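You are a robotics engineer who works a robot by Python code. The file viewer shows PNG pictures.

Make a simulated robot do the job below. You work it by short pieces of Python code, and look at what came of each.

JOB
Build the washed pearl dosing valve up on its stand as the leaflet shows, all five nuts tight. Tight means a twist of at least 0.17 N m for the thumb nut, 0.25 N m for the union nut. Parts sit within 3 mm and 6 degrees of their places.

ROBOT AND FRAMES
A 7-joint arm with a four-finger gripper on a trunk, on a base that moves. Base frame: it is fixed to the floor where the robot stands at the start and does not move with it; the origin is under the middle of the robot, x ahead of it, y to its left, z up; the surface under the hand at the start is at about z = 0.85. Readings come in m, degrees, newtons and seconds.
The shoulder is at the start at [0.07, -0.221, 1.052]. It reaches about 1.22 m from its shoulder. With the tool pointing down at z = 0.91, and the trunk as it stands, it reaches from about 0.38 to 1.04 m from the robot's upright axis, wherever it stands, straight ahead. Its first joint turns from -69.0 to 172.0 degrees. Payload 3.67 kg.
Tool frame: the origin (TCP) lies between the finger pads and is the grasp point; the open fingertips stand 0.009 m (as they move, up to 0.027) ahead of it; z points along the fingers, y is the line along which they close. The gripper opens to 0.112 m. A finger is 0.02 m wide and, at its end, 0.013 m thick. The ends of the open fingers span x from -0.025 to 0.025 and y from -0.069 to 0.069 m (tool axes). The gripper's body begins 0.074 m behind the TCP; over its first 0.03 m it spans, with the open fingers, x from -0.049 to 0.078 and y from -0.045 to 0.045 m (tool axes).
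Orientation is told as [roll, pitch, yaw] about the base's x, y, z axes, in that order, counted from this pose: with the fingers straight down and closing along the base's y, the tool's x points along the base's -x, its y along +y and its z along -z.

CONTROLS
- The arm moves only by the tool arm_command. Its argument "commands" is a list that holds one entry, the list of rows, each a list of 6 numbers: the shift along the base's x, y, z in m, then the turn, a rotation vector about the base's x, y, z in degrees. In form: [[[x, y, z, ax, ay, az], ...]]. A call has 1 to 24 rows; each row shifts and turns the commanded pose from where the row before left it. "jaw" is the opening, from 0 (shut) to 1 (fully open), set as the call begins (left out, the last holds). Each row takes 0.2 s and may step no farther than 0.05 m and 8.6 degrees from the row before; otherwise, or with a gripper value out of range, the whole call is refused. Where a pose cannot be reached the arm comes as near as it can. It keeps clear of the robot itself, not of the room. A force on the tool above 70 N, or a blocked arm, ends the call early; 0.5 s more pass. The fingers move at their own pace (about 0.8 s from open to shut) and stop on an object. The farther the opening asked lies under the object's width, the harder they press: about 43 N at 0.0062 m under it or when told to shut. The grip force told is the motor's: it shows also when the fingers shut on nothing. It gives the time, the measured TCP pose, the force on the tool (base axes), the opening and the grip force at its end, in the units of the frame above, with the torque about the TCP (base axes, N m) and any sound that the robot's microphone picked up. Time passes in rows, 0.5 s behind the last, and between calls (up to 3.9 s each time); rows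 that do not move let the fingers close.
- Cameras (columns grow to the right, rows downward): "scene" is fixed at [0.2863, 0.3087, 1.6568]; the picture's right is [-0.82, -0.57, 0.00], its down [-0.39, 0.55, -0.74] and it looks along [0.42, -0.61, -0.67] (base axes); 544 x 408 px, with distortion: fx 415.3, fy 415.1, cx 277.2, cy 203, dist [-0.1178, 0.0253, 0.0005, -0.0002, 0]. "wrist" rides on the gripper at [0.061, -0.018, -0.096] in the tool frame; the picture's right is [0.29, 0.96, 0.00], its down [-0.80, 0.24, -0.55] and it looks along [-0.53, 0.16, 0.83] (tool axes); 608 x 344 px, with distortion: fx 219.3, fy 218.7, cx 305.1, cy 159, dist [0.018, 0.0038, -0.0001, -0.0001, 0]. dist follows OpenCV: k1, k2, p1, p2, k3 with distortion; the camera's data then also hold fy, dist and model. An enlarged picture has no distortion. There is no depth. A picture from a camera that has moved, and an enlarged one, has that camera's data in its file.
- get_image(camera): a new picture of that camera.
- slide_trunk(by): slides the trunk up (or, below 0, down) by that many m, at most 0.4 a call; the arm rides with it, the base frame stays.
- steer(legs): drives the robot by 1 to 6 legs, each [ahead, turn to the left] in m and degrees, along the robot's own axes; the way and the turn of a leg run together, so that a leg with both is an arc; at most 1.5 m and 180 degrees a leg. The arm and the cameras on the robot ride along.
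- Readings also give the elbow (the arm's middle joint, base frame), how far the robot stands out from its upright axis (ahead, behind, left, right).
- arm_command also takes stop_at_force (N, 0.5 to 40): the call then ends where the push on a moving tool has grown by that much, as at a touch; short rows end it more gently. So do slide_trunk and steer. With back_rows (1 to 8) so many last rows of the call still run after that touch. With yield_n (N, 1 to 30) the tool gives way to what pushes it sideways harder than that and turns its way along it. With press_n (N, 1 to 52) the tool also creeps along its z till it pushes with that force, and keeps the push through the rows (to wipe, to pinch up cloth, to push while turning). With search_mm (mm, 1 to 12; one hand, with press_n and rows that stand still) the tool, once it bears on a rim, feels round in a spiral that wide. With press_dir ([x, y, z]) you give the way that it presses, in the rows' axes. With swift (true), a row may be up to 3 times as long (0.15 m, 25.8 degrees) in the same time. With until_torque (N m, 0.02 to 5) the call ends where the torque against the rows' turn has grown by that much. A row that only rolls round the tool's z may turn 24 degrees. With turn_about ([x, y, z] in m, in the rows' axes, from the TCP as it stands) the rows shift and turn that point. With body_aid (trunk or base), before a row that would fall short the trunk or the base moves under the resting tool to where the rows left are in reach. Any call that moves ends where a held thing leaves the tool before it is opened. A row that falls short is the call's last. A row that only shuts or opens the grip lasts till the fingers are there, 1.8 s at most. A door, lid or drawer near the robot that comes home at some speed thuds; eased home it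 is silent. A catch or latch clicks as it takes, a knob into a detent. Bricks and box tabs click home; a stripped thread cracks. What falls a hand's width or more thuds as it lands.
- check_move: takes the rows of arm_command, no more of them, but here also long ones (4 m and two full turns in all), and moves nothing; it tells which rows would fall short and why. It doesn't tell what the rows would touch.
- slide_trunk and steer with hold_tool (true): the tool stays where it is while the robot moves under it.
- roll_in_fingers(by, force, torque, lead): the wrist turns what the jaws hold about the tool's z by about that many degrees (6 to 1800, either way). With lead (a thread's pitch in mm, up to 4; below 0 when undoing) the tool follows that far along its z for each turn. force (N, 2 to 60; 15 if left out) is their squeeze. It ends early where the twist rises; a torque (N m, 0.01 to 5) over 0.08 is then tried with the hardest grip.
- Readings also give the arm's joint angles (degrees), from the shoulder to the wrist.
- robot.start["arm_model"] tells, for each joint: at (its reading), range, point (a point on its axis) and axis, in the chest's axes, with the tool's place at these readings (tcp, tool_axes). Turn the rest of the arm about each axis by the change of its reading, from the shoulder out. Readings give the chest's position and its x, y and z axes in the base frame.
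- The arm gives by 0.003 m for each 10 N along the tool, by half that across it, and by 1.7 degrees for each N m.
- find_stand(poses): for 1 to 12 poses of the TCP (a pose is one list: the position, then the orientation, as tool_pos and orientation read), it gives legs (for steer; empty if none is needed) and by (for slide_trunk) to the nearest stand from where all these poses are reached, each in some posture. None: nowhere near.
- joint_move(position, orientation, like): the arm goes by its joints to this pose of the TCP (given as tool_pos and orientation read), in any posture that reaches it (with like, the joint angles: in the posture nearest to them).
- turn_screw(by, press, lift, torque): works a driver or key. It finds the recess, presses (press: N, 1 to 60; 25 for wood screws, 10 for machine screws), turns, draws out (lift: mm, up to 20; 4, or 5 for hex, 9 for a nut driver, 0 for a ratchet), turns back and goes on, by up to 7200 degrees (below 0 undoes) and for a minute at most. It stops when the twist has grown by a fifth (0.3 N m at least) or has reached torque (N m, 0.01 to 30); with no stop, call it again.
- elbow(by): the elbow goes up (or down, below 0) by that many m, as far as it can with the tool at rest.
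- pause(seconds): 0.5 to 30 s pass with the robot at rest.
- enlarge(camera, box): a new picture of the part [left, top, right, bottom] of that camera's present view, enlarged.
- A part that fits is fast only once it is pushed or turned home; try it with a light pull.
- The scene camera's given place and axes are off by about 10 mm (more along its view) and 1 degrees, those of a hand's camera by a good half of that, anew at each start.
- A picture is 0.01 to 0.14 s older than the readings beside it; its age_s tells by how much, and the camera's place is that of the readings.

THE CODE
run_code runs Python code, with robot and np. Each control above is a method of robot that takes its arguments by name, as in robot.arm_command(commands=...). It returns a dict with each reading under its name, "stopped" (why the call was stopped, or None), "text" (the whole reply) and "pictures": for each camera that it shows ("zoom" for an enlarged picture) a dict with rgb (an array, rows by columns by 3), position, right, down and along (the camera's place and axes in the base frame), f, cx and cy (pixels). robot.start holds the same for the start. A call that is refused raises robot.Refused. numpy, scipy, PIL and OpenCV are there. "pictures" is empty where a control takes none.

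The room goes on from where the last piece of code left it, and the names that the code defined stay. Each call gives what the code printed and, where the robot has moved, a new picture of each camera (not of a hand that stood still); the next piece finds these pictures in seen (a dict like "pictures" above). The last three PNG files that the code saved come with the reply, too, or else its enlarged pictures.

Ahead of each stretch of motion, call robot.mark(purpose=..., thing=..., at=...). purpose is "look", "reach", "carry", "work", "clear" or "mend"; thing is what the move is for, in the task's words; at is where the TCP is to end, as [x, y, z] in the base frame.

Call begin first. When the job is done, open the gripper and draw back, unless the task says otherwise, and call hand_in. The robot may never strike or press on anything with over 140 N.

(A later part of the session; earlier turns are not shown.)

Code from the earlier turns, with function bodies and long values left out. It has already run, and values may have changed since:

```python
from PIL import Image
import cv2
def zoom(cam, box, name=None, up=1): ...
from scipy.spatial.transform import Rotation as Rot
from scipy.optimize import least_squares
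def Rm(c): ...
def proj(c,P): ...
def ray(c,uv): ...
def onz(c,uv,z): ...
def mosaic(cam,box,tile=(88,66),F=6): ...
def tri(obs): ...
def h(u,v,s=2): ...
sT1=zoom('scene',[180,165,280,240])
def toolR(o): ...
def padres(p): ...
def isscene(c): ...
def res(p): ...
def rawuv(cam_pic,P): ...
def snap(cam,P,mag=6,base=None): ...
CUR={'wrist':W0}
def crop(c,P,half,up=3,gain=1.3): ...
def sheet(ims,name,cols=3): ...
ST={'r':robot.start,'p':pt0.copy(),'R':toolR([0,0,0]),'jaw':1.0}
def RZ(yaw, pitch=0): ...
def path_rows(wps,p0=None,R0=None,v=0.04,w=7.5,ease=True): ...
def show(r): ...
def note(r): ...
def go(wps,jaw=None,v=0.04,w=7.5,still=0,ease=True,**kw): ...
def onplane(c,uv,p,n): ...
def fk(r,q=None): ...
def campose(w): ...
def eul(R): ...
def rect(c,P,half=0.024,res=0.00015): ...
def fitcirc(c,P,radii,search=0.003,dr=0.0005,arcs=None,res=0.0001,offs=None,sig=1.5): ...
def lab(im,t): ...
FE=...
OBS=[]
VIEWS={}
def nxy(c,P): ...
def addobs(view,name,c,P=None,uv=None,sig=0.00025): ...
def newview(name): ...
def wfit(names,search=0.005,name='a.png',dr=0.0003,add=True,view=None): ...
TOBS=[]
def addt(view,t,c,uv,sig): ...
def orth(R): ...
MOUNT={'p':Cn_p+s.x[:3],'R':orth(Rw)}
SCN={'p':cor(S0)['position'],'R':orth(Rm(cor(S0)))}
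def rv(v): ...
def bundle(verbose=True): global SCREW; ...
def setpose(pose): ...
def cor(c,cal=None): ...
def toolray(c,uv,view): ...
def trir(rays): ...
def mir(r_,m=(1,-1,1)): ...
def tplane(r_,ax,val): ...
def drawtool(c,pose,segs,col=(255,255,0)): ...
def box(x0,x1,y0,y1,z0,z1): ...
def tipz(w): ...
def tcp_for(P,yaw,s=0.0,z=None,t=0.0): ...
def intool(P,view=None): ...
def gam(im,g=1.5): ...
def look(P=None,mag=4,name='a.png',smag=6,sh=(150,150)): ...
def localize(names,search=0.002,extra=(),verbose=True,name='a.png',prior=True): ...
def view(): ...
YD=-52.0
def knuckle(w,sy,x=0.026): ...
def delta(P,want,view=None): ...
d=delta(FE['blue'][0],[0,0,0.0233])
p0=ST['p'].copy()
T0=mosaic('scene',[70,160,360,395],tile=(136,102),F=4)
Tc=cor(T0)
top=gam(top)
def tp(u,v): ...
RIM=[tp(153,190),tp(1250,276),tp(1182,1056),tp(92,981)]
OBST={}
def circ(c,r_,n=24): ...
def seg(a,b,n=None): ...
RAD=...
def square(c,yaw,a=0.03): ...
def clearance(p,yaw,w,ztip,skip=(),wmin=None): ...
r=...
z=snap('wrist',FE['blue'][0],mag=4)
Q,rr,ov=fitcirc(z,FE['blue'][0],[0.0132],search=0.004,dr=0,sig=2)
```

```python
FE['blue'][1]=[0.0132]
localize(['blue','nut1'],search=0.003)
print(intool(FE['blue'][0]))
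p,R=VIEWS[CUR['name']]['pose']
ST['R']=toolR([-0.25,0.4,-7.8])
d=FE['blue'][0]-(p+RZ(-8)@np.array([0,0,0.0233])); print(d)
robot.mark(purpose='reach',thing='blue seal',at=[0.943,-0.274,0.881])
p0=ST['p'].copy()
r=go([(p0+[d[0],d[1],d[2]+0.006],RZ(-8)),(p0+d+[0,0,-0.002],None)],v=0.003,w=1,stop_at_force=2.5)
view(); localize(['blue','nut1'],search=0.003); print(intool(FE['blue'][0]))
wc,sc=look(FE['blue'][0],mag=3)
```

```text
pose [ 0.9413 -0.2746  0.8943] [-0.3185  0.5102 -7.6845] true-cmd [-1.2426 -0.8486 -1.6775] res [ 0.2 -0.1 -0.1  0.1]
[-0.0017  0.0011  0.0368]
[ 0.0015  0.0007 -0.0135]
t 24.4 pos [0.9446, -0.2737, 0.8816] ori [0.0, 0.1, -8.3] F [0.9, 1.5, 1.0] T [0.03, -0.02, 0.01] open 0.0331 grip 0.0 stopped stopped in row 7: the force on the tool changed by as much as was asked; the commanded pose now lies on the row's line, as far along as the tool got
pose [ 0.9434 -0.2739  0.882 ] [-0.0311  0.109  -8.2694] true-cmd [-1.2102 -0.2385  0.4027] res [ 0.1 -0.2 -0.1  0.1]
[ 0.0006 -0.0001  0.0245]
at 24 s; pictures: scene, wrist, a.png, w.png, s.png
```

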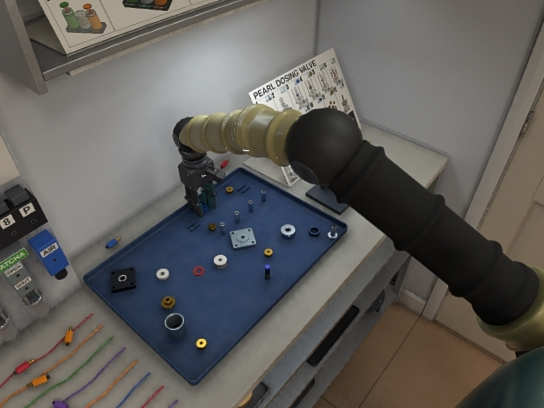

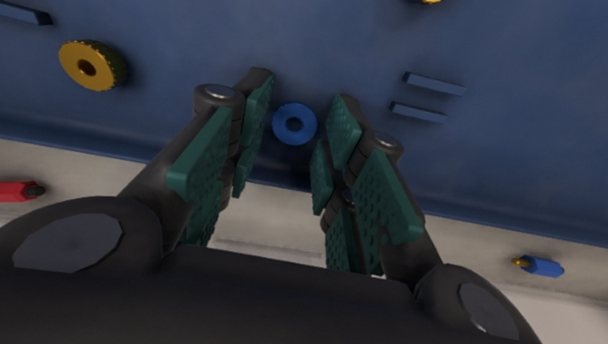

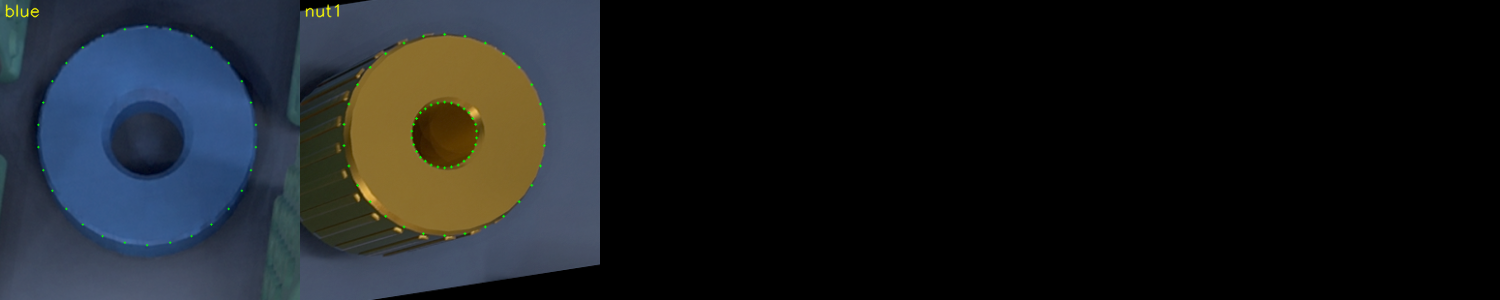

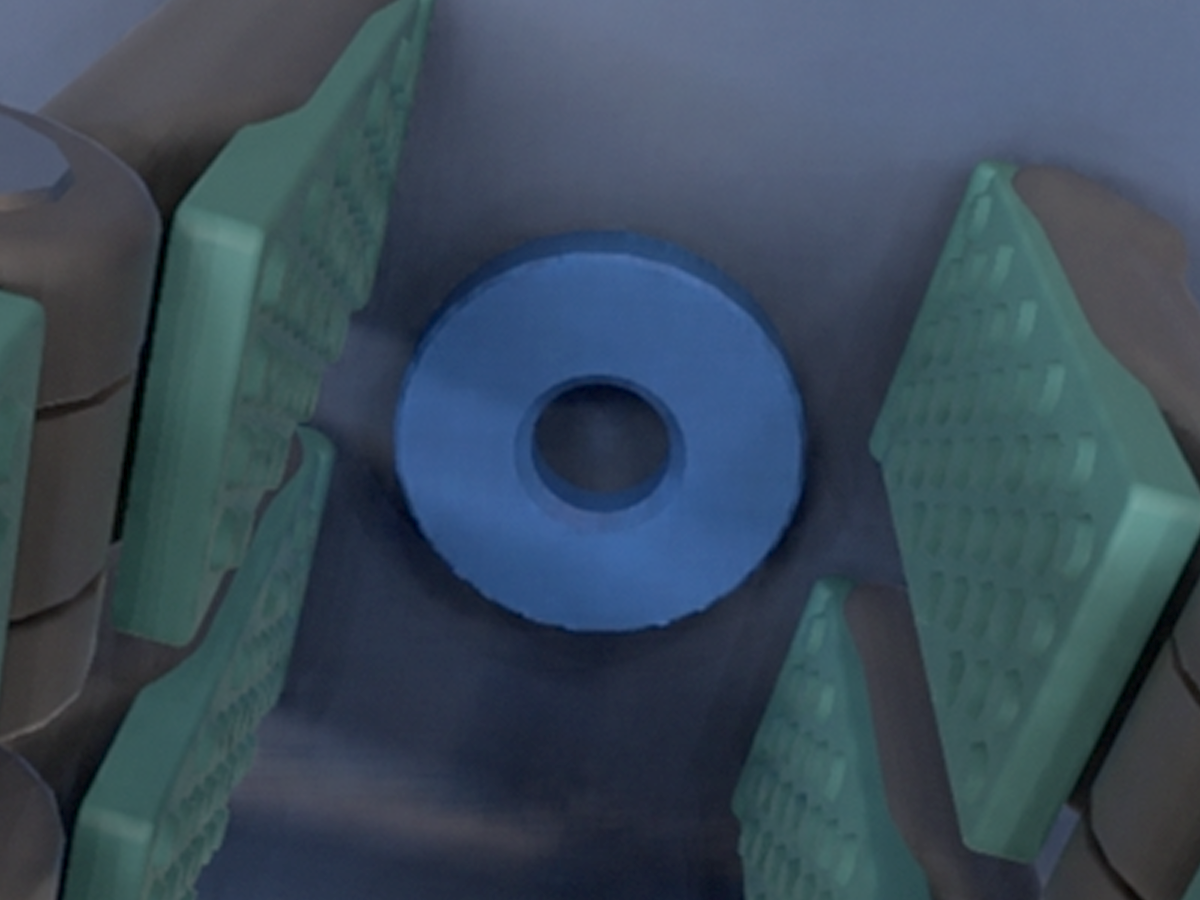

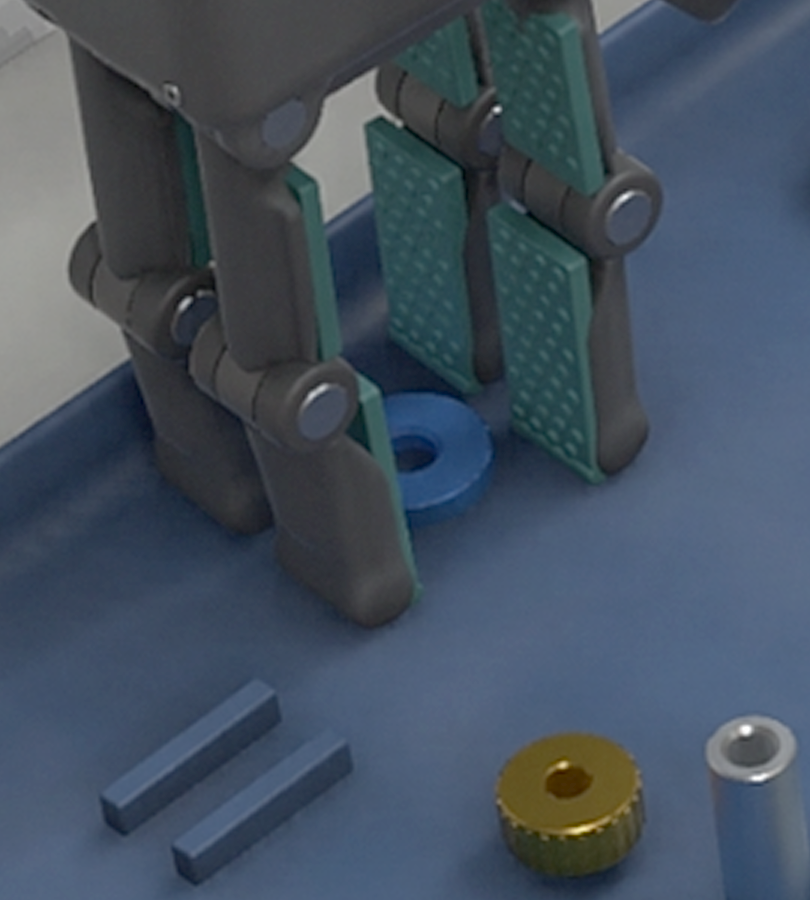

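```python
ST['p']=VIEWS[CUR['name']]['pose'][0].copy()
r=go([(ST['p'],None)],jaw=0.022,still=1)
def held(zt,radii,x0=0,y0=0,search=0.002,dr=0.0003,arcs=None,offs=None,mag=4,name='b.png'):
    """fit a held part's top circles in the hand's frame, at depth zt along the tool"""
    z=snap('wrist',VIEWS[CUR['name']]['pose'][0]+VIEWS[CUR['name']]['pose'][1]@np.array([x0,y0,zt]),mag=mag)
    c=dict(z); F=np.diag([-1,1,-1.]); c['position']=F@MOUNT['p']; c['right'],c['down'],c['along']=MOUNT['R']@F
    Q,rr,ov=fitcirc(c,F@np.array([x0,y0,zt]),radii,search=search,dr=dr,arcs=arcs,offs=offs,sig=2)
    if name: Image.fromarray(cv2.resize(ov,(500,500))).save(name)
    print('held at',F@Q*1000,rr*1000); return F@Q
view(); held(0.0245,[0.0132,0.0053])
```

```text
t 25.4 pos [0.9448, -0.2741, 0.8815] ori [0.0, 0.1, -8.3] F [-0.7, 1.4, 0.9] T [0.02, 0.01, -0.01] open 0.024 grip 12.2 stopped None
held at [-0.1672  0.0674 24.5   ] [13.3426  5.604 ]
at 25 s; pictures: scene, wrist, b.png
```

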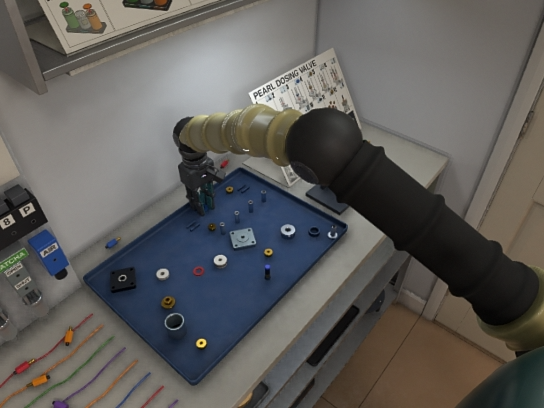

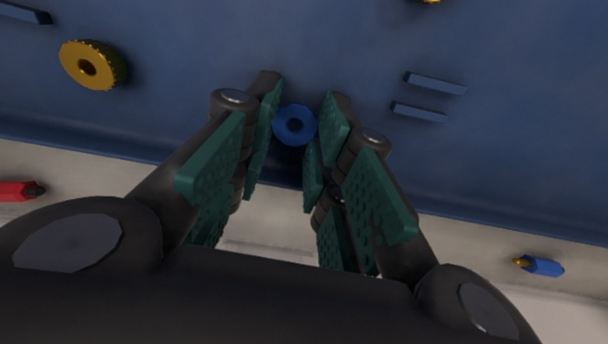

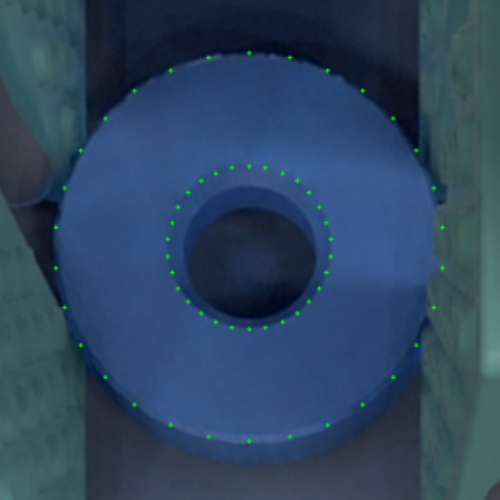

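```python
del OBST['blue']
N=FE['ntop'][0].copy()
robot.mark(purpose='carry',thing='blue seal',at=[float(N[0]),float(N[1]),1.02])
p0=ST['p'].copy()
r=go([(p0+[0,0,0.03],None),([0.90,-0.30,0.98],RZ(-18)),([0.75,-0.42,1.11],RZ(-42)),([0.685,-0.515,1.133],RZ(YD)),([N[0],N[1],1.13],None),([N[0],N[1],1.116],None)],v=0.036,still=1)
view(); H=held(0.0245,[0.0133,0.0056],dr=0.0001)
localize(['rodA','rodB','rodC','rodD','port','bore'],search=0.003)
wc,sc=look(N+[0,0,0.03],mag=2.2,smag=4.5,sh=(170,200))
```

```text
t 29.3 pos [0.6681, -0.5442, 1.1129] ori [-0.3, 0.0, -52.1] F [0.5, -1.3, -0.5] T [0.0, -0.01, 0.02] open 0.024 grip 13.0 stopped None
held at [-0.4964  0.244  24.5   ] [13.1339  5.3641]
pose [ 0.6717 -0.5476  1.1076] [ -0.4174   0.2849 -52.7914] true-cmd [ 3.7137 -4.4153 -8.4314] res [-9.3  6.   0.7  0.2 -0.6  0.7  3.2 -5.7 -2.2  0.2  1.4 -9.3]
at 29 s; pictures: scene, wrist, a.png, w.png, s.png
```

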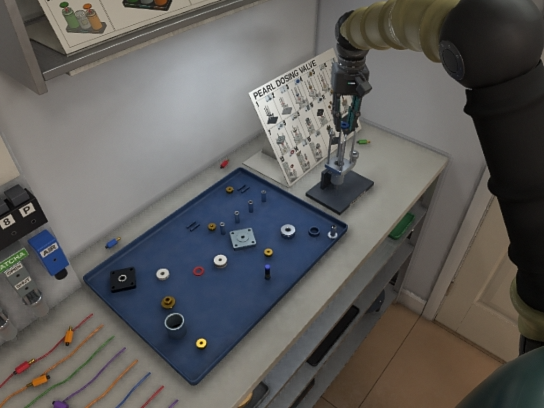

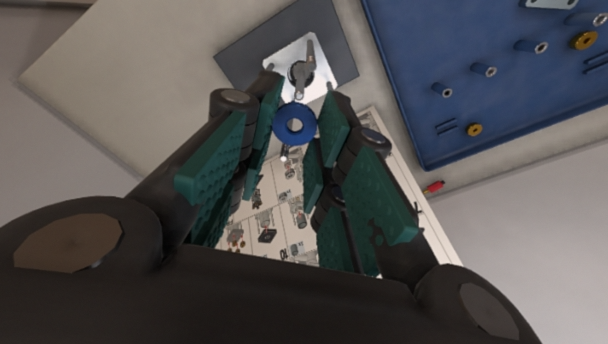

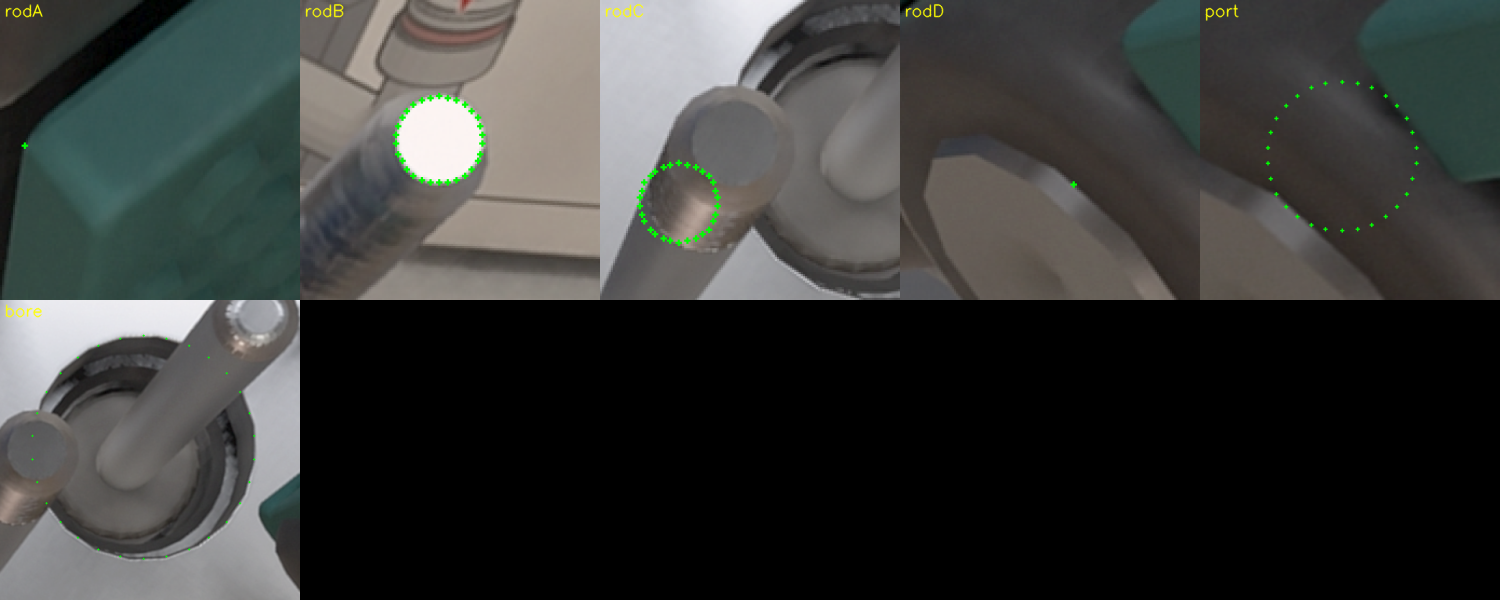

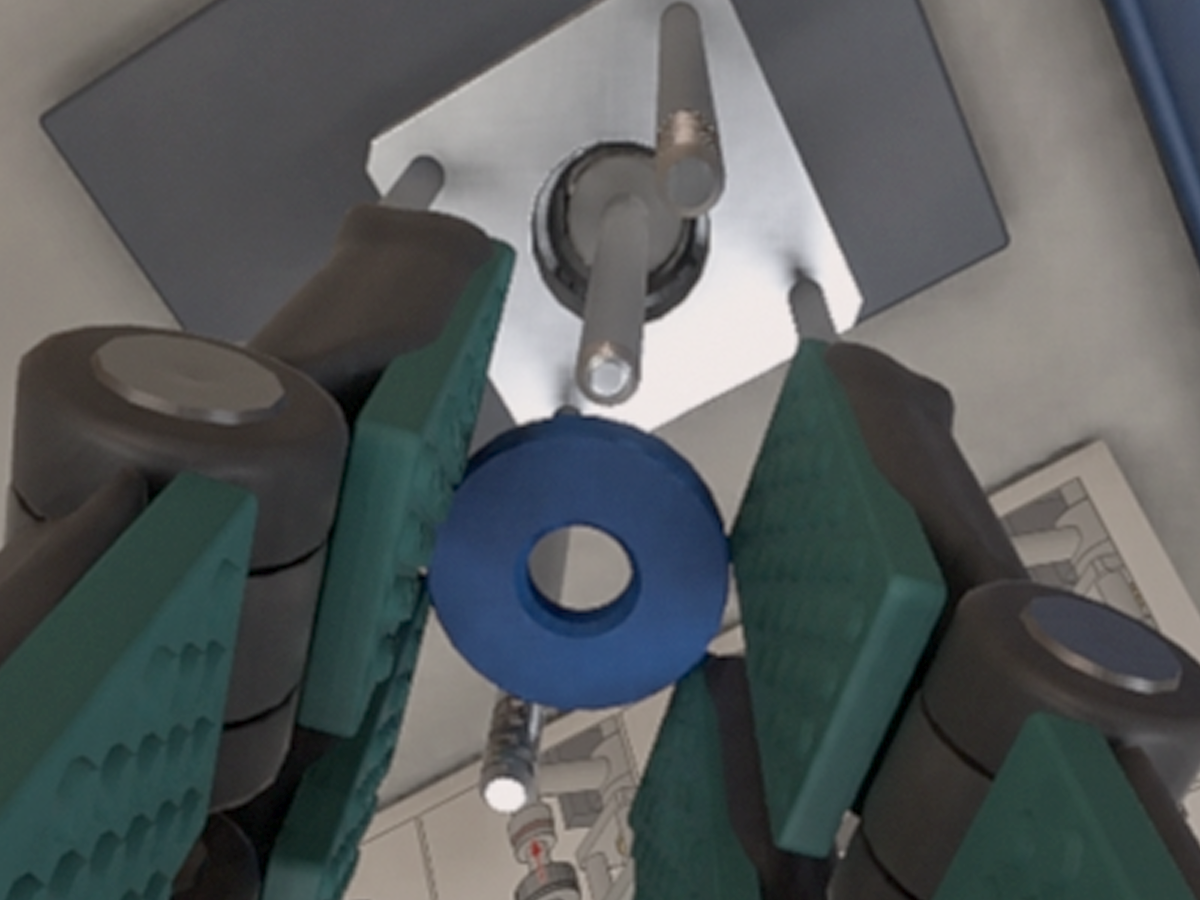

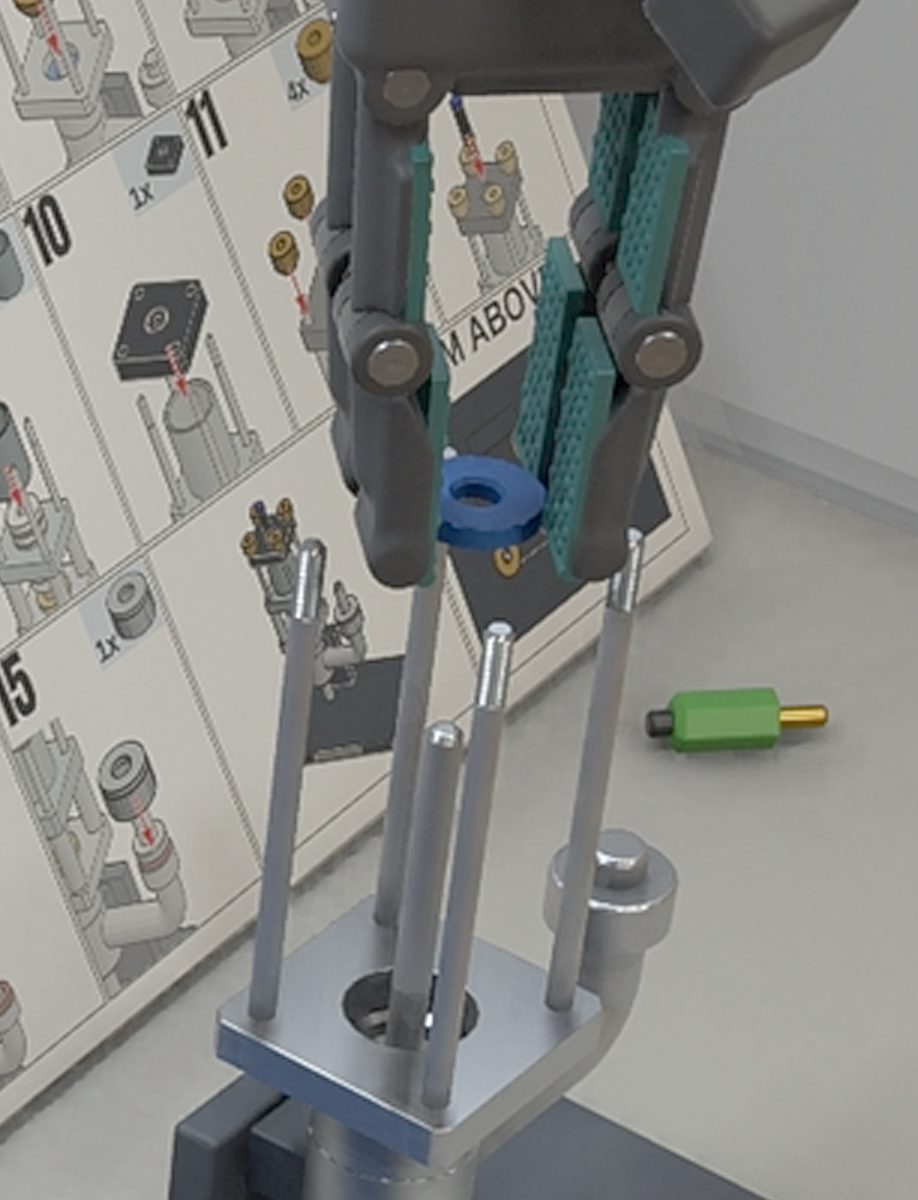

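```python
def in_hand(q,w,m=0.0):
    ax,ay,z=np.abs(q[:,0]),np.abs(q[:,1]),q[:,2]; tz=tipz(w); ky,kz=w/2+0.0126,tz-0.049
    inx=(ax>0.004-m)&(ax<0.026+m)
    dist=inx&(ay>w/2-m)&(ay<w/2+0.0135+m)&(z<tz+m)&(z>kz)
    kn=inx&(np.hypot(ay-ky,z-kz)<0.008+m)
    a=np.clip((z+0.0767)/(kz+0.0767),0,1); yc=0.0277+a*(ky-0.0277)
    pr=inx&(z>-0.085)&(z<kz)&(ay>yc-0.013-m)&(ay<yc+0.008+m)
    body=(ax<0.029+m)&(ay<0.042+m)&(z<-0.076+m)
    return dist|kn|pr|body
def hidden(P,rad,cam='wrist'):
    V=VIEWS[CUR['name']]; p,R=V['pose']; w=V['r']['opening']; c=MOUNT['p'] if cam=='wrist' else R.T@(SCN['p']-p); n=0
    for t in np.linspace(0,2*np.pi,8,endpoint=False):
        q=R.T@(P+rad*np.array([np.cos(t),np.sin(t),0])-p); L_=np.linalg.norm(c-q)
        n+=in_hand(q+(c-q)*np.arange(0.001,min(L_,0.4),0.001)[:,None]/L_,w,0.0005).any()
    return n/8
_fit=fitcirc
def fitfix(c,P,radii,search=0.002,arcs=None,offs=None,sig=2,res=0.0001):
    return _fit(c,P,radii,search=search,dr=0,arcs=arcs,offs=offs,sig=sig,res=res)
import inspect
def fitcirc(c,P,radii,search=0.003,dr=0.0005,arcs=None,res=0.0001,offs=None,sig=1.5):
    Q,rr,ov=_fit(c,P,radii,search=search,dr=dr,arcs=arcs,res=res,offs=offs,sig=sig)
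    if dr>0 and (np.abs(rr-np.array(radii)).max()>dr+0.0003 or np.abs(Q-P).max()>search+0.0005): return _fit(c,P,radii,search=search,dr=0,arcs=arcs,res=res,offs=offs,sig=sig)
    return Q,rr,ov
def caps(search=0.003):
    V=VIEWS[CUR['name']]; p,R=V['pose']; w=V['r']['opening']; cs=R.T@(SCN['p']-p); sx=np.sign(cs[0]); out=[]; ovs=[]
    if abs(cs[0])/np.linalg.norm(cs)<0.45: return out,ovs
    z=snap('scene',p+R@np.array([0,0,-0.03]))
    F=np.array([[0,0,-1],[0,sx,0],[sx,0,0.]])@R.T
    c=dict(z); c['position']=F@(z['position']-p); c['right'],c['down'],c['along']=Rm(z)@F.T
    for sy in(1,-1):
        t=np.array(knuckle(w,sy,0.026*sx)); Q,rr,ov=fitcirc(c,F@R@t,[0.0045],search=search,dr=0.0002,sig=2.5)
        out.append((tuple(t),nxy(c,Q))); ovs.append(lab(ov,'cap'))
    return out,ovs
def localize(names,search=0.002,verbose=True,name='a.png',usecaps=False,manual=()):
    V=VIEWS[CUR['name']]; obs=[]; ovs=[]; n=CUR['name']
    V['pose']=V.setdefault('pose0',V['pose']); OBS[:]=[o for o in OBS if o[0]!=n]; TOBS[:]=[o for o in TOBS if o[0]!=n]
    for k,c,uv in manual: addobs(n,k,c,uv=uv,sig=0.0008); obs.append((k,OBS[-1][2]))
    tob=[]
    if usecaps: tob,ovs=caps()
    for k in names:
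        v=FE[k]; c=cor(CUR['wrist']); d=np.linalg.norm(v[0]-c['position']); uv=proj(c,v[0])[0]
        if not(8<uv[0]<600 and 6<uv[1]<338) or (v[0]-c['position'])@c['along']<0.02 or hidden(v[0],max(v[1]))>0.3: continue
        z=snap('wrist',v[0],mag=min(6,max(1.5,d/(max(v[1])*2+0.015)*1.2)))
        Q,rr,ov=fitcirc(z,v[0],v[1],dr=0.0001,search=search,sig=2)
        ovs.append(lab(ov,k)); obs.append((k,nxy(z,Q))); addobs(n,k,z,Q,sig=0.0007)
    if ovs and name: sheet(ovs,name,5)
    p0,R0=V['pose']; rd=toolR(V['r']['orientation'])
    def f(x):
        p=p0+x[:3]; R=rv(x[3:])@R0; o=[]
        for k,xy in obs:
            q=MOUNT['R']@(R.T@(FE[k][0]-p)-MOUNT['p']); o+=list((q[:2]/q[2]-xy)/(0.0005+0.00015/q[2]))
        for t,xy in tob:
            q=SCN['R']@(p+R@np.array(t)-SCN['p']); o+=list((q[:2]/q[2]-xy)/0.00035)
        return np.r_[o,(p-V['r']['tool_pos'])/0.0012,Rot.from_matrix(R@rd.T).as_rotvec()/0.002]
    o=least_squares(f,np.zeros(6),loss='soft_l1',x_scale=0.001); o=least_squares(f,o.x,loss='cauchy',f_scale=1.5,x_scale=0.001)
    V['pose']=(p0+o.x[:3],rv(o.x[3:])@R0); rs=np.linalg.norm(o.fun[:-6].reshape(-1,2),axis=1)
    bad=[k for (k,_),e in zip(obs,rs) if e>2.5]; OBS[:]=[x for x in OBS if not(x[0]==n and x[1] in bad)]
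    for (t,xy),e in zip(tob,rs[len(obs):]):
        if e<2.5: TOBS.append((n,t,xy,0.0004))
    if verbose: print('pose',V['pose'][0],np.round(eul(V['pose'][1]),2),'true-cmd',np.round((V['pose'][0]-V['cmd'][0])*1000,1),'true-read',np.round((V['pose'][0]-V['r']['tool_pos'])*1000,1),'res',{k:round(float(e),1) for k,e in zip([k for k,_ in obs]+['capL','capR'],rs)})
    return V['pose']
V=VIEWS[CUR['name']]; V['pose']=(np.array(r['tool_pos']),toolR(r['orientation']))
FE['ntop'][1]=[0.0017]
localize(['rodB','bore','sp1','sp2','sp3','nut1','nut2'],usecaps=True,manual=[('rodC',wc,(688,183)),('ntop',wc,(607,375))])
for k in ['ntop','rodA','rodB','rodC','rodD']: print(k,intool(FE[k][0])*1000)
```

```text
pose [ 0.6685 -0.5444  1.1138] [ -0.3   -0.05 -52.1 ] true-cmd [ 0.5 -1.2 -2.2] true-read [ 0.4 -0.2  0.9] res {'rodC': 0.9, 'ntop': 1.1, 'rodB': 0.6, 'bore': 0.8, 'sp1': 0.3, 'sp2': 0.1, 'sp3': 0.6, 'nut1': 0.3, 'nut2': 0.4, 'capL': 0.8, 'capR': 0.8}
ntop [ 1.3089  0.7607 77.2115]
rodA [ 1.3789 31.1791 32.55  ]
rodB [-29.8106   0.0754  32.7427]
rodC [32.4824  0.0001 32.5874]
rodD [  1.2783 -31.1463  32.7845]
at 29 s; pictures: a.png
```

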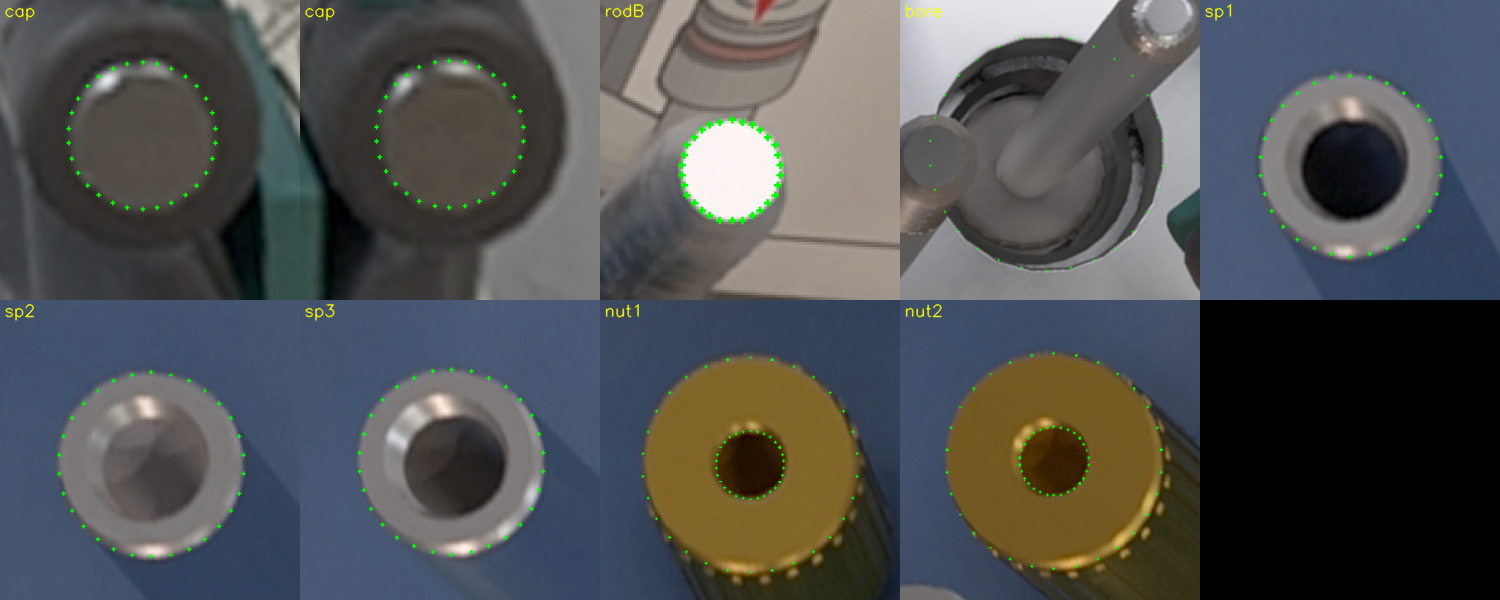

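```python
def held2(zt,radii,x0=0,y0=0,search=0.002,arcs=None,sarcs=None):
    """held part's top circle from both cameras, in the hand's frame"""
    p,R=VIEWS[CUR['name']]['pose']; P=p+R@np.array([x0,y0,zt])
    zw=snap('wrist',P,mag=4); Qw,rw,o1=fitcirc(zw,P,radii,search=search,dr=0.0002,sig=2,arcs=arcs)
    zs_=snap('scene',P); Qs,rs,o2=fitcirc(zs_,P,radii,search=search+0.002,dr=0.0002,sig=2,arcs=sarcs)
    T,e=tri([(zw,proj(zw,Qw)[0]),(zs_,proj(zs_,Qs)[0])]); sheet([o1,o2],'b.png',2)
    print('held: wrist',intool(Qw)*1000,'scene',intool(Qs)*1000,'both',intool(T)*1000,e*1000); return intool(T)
held2(0.0245,[0.0133,0.0054])
d=delta(FE['ntop'][0],[0,0,0.0325]); print(d)
p0=ST['p'].copy()
r=go([(p0+[d[0]*0.8,d[1]*0.8,-0.003],None),(p0+[d[0]*0.8,d[1]*0.8,d[2]],None)],v=0.005,stop_at_force=3)
view(); localize(['rodB','rodC','bore','sp1','sp2','sp3','nut1','nut2'],usecaps=True)
for k in ['ntop','rodA','rodD']: print(k,intool(FE[k][0])*1000)
wc,sc=look(N+[0,0,0.003],mag=3,smag=6,sh=(150,150))
```

```text
held: wrist [-0.508   0.2315 24.4992] scene [-2.4977 -0.5446 24.505 ] both [ 0.3149  0.1043 22.7211] [0.0231 0.0231]
[-0.0004  0.0013 -0.0447]
t 31.9 pos [0.6691, -0.5422, 1.0692] ori [-0.2, -0.1, -52.1] F [0.0, -0.6, 0.5] T [0.03, 0.0, -0.03] open 0.024 grip 12.5 stopped None
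pose [ 0.6687 -0.5426  1.0689] [ -0.23  -0.16 -51.97] true-cmd [ 1.  -0.5 -2.4] true-read [-0.4 -0.4 -0.3] res {'rodB': 0.9, 'rodC': 2.9, 'bore': 6.4, 'sp1': 0.5, 'sp2': 0.3, 'sp3': 0.2, 'nut1': 0.5, 'capL': 1.2, 'capR': 0.4}
ntop [ 0.0724 -0.8111 32.3727]
rodA [ -0.0105  29.6589 -12.2536]
rodD [  0.0294 -32.6669 -12.091 ]
at 32 s; pictures: scene, wrist, a.png, w.png, s.png
```

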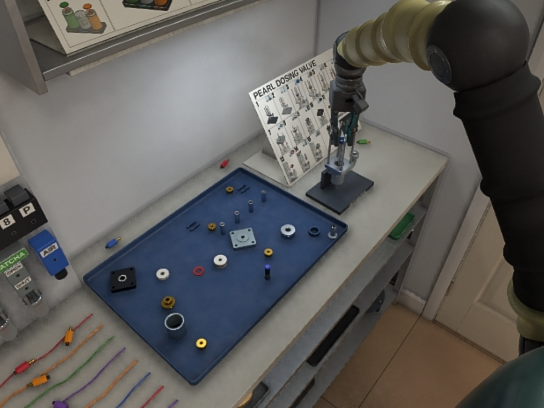

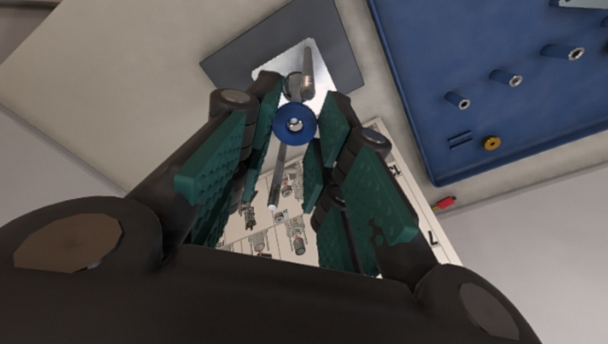

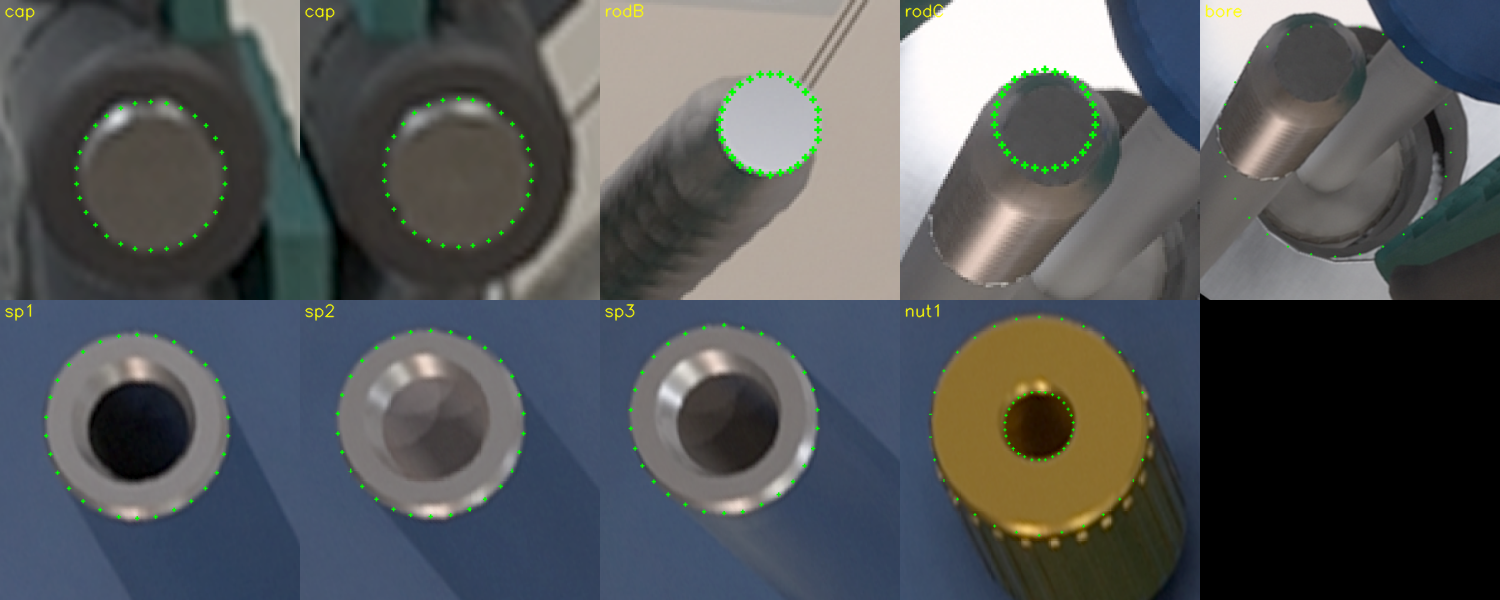

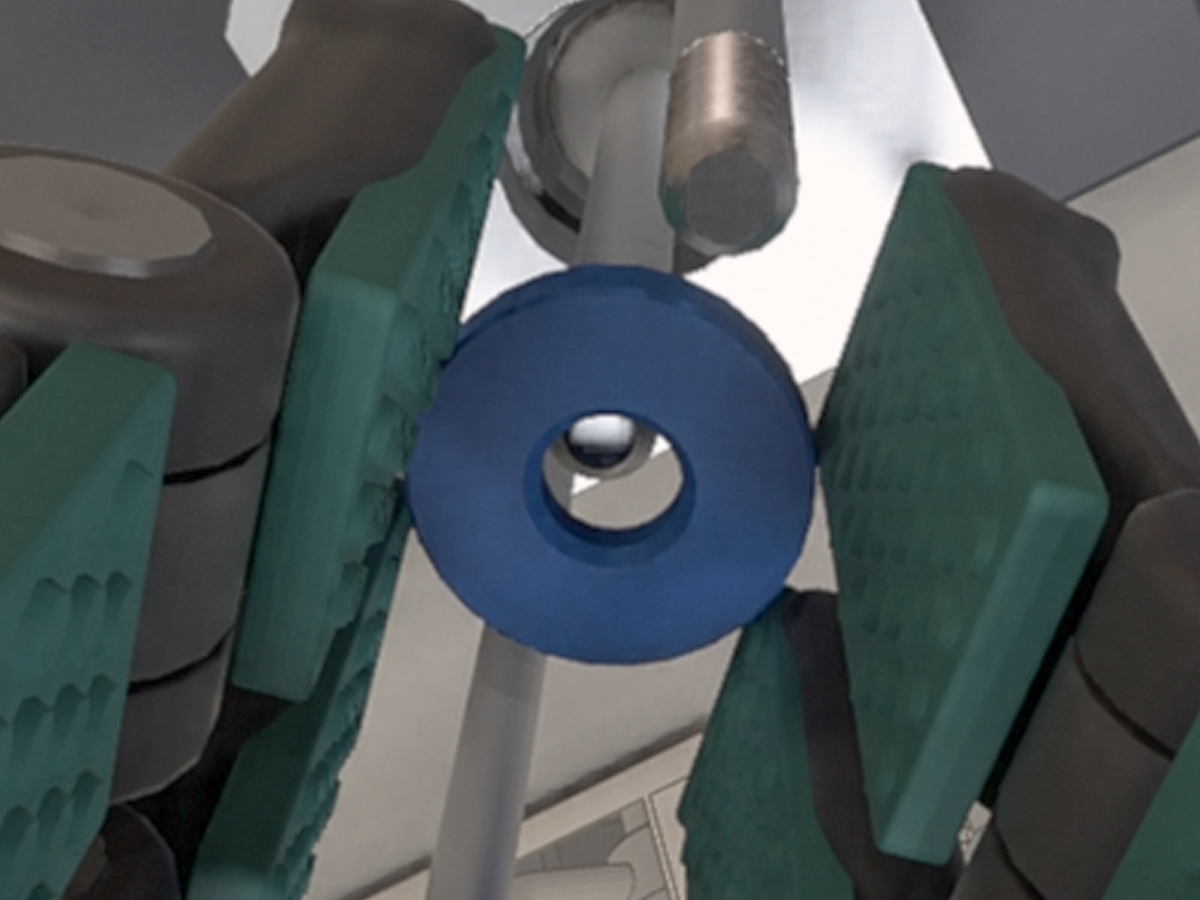

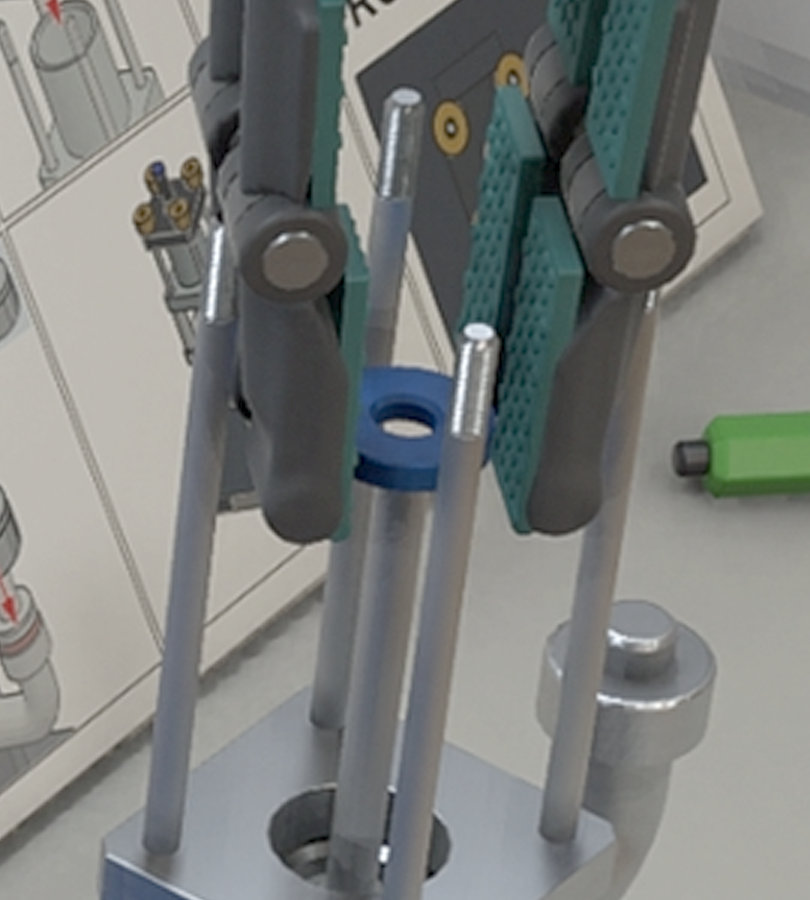

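```python
d=delta(FE['ntop'][0],[0.0002,0.0001,0.0324]); d[2]=0; print(d)
p0=ST['p'].copy(); zc=VIEWS[CUR['name']]['pose'][0][2]
r=go([(p0+d+[0,0,-0.002],None),(p0+d*1.3+[0,0,1.016-zc],None)],v=0.004,stop_at_force=3)
view(); localize(['rodB','sp1','sp2','sp3','nut1'],usecaps=True)
for k in ['ntop','rodA','rodD']: print(k,intool(FE[k][0])*1000)
wc,sc=look(None,mag=2.5,smag=5,sh=(160,190))
```

```text
[-0.0006 -0.0007  0.    ]
t 35.2 pos [0.6681, -0.5421, 1.0158] ori [-0.2, -0.1, -52.1] F [0.2, -0.3, 0.2] T [0.02, -0.02, 0.02] open 0.024 grip 12.8 stopped None
pose [ 0.6678 -0.5423  1.0164] [ -0.24  -0.09 -52.08] true-cmd [ 1.   0.7 -1.9] true-read [-0.3 -0.2  0.6] res {'sp1': 0.2, 'sp2': 0.2, 'nut1': 0.1, 'capL': 0.7, 'capR': 0.9}
ntop [ -0.8048  -0.4777 -20.1284]
rodA [ -0.7745  29.9892 -64.757 ]
rodD [ -0.8519 -32.3366 -64.59  ]
at 35 s; pictures: scene, wrist, a.png, w.png, s.png
```

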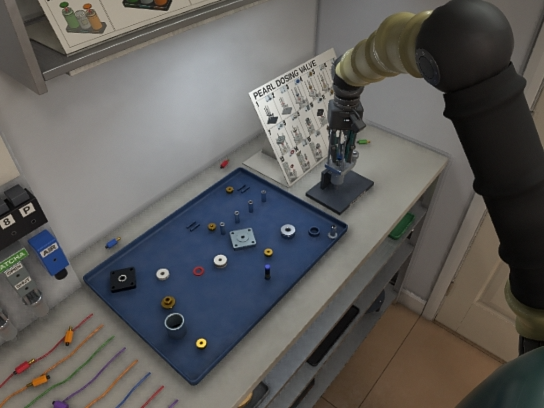

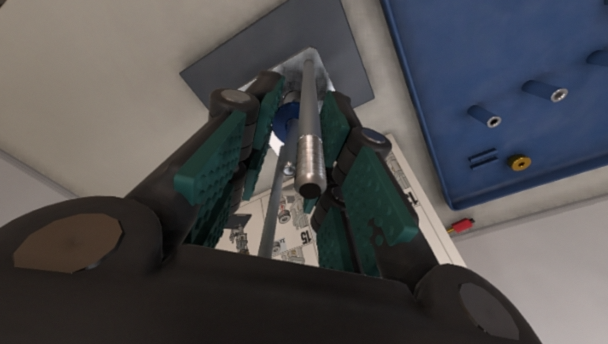

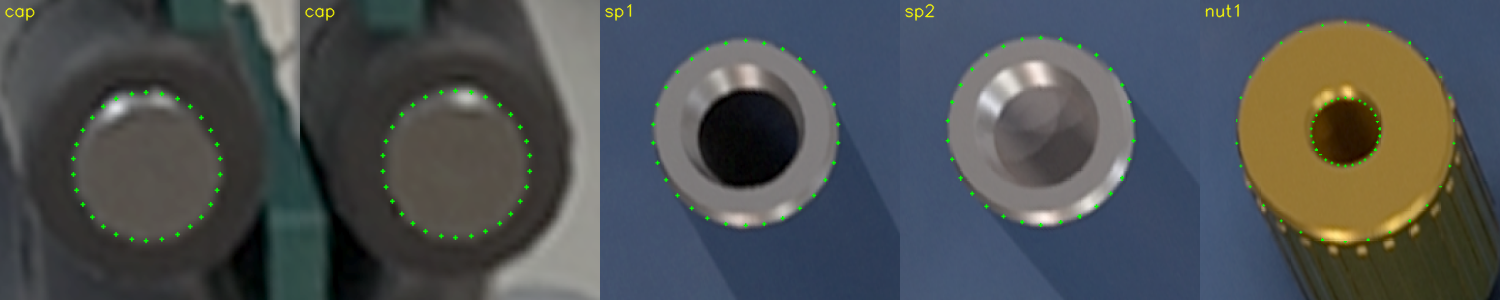

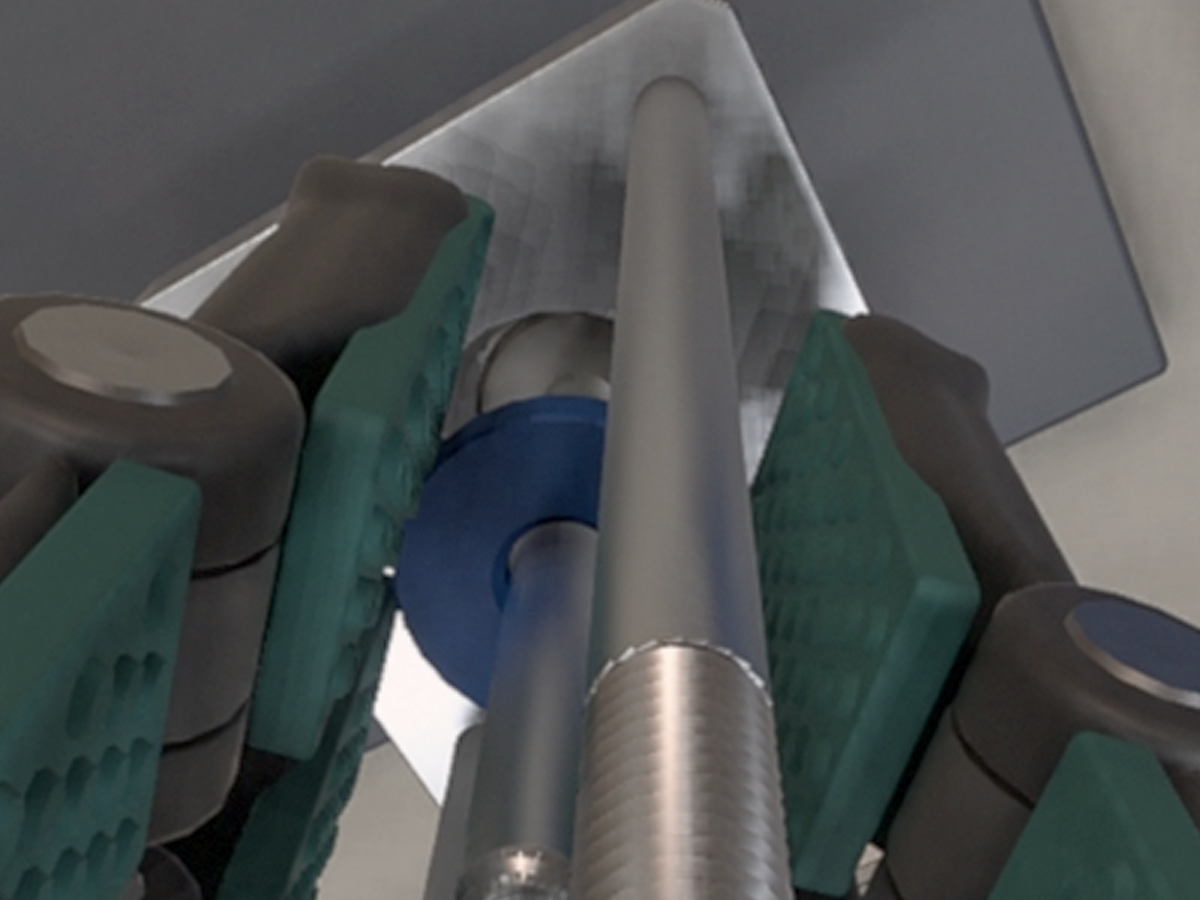

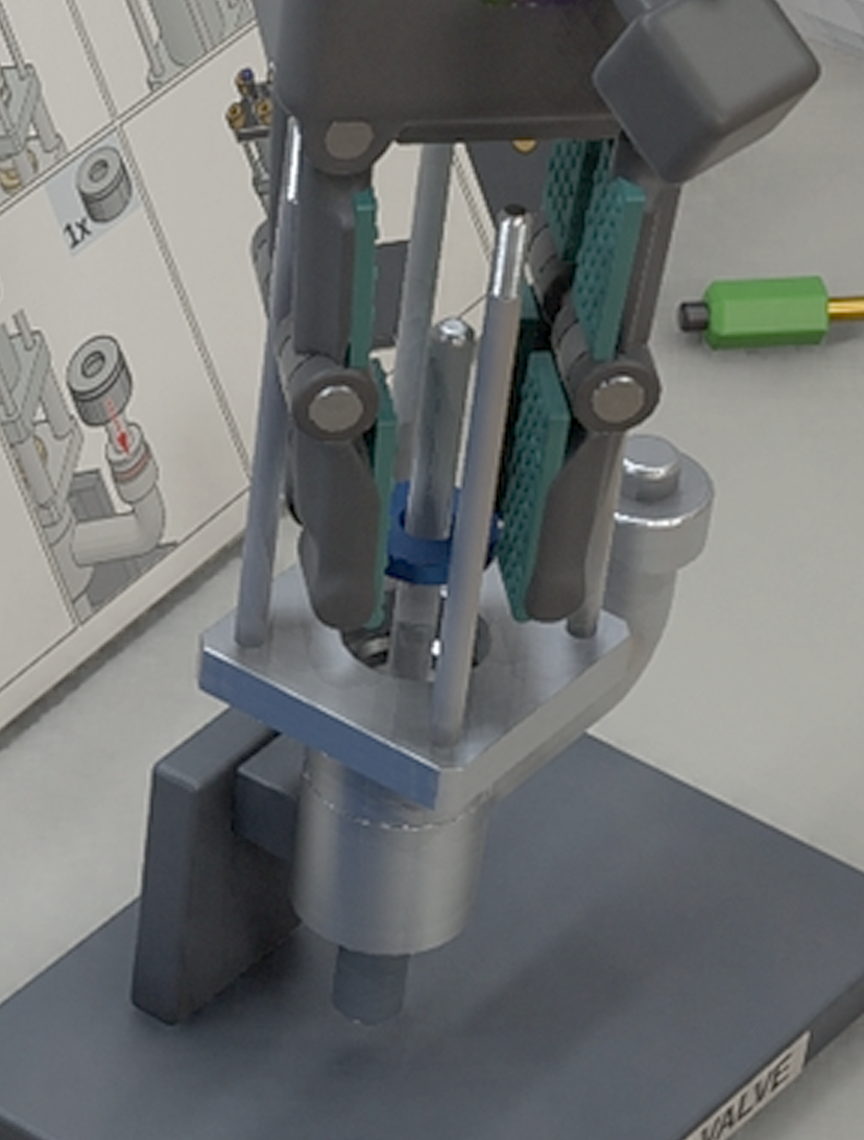

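```python
d=delta(FE['bore'][0],[0.0,0.0,0.05]); d[2]=0; print(d)
p0=ST['p'].copy()
r=go([(p0+d+[0,0,-0.002],None),(p0+d+[0,0,-0.008],None)],v=0.003,stop_at_force=3)
robot.mark(purpose='clear',thing='blue seal',at=[0.668,-0.543,1.125])
r=go([(ST['p'],None)],jaw=0.031,still=1)
view(); localize(['sp1','sp2','nut1'],usecaps=True,name=None)
for k in ['bore','rodA','rodD']: print(k,intool(FE[k][0])*1000)
wc,sc=look(FE['bore'][0]+[0,0,0.01],mag=3,smag=6,sh=(150,150))
```

```text
[-0.0001 -0.001   0.    ]
t 36.2 pos [0.6679, -0.5442, 1.0095] ori [-0.3, 0.0, -52.2] F [0.2, -0.3, -0.3] T [-0.01, -0.02, 0.02] open 0.024 grip 12.6 stopped None
t 37.0 pos [0.6681, -0.5445, 1.0092] ori [-0.4, 0.1, -51.9] F [0.1, -0.6, 0.1] T [0.01, 0.04, 0.02] open 0.0306 grip 0.0 stopped None
pose [ 0.6683 -0.5443  1.0081] [ -0.28  -0.   -52.04] true-cmd [ 1.6 -0.3 -2.3] true-read [ 0.2  0.2 -1.1] res {'sp1': 0.2, 'sp2': 0.1, 'nut1': 0.4, 'capL': 0.9, 'capR': 1.8}
bore [ 1.0704  0.1022 41.2572]
rodA [  1.1499  30.7294 -73.1117]
rodD [  1.1113 -31.5963 -72.9016]
at 37 s; pictures: scene, wrist, w.png, s.png
```

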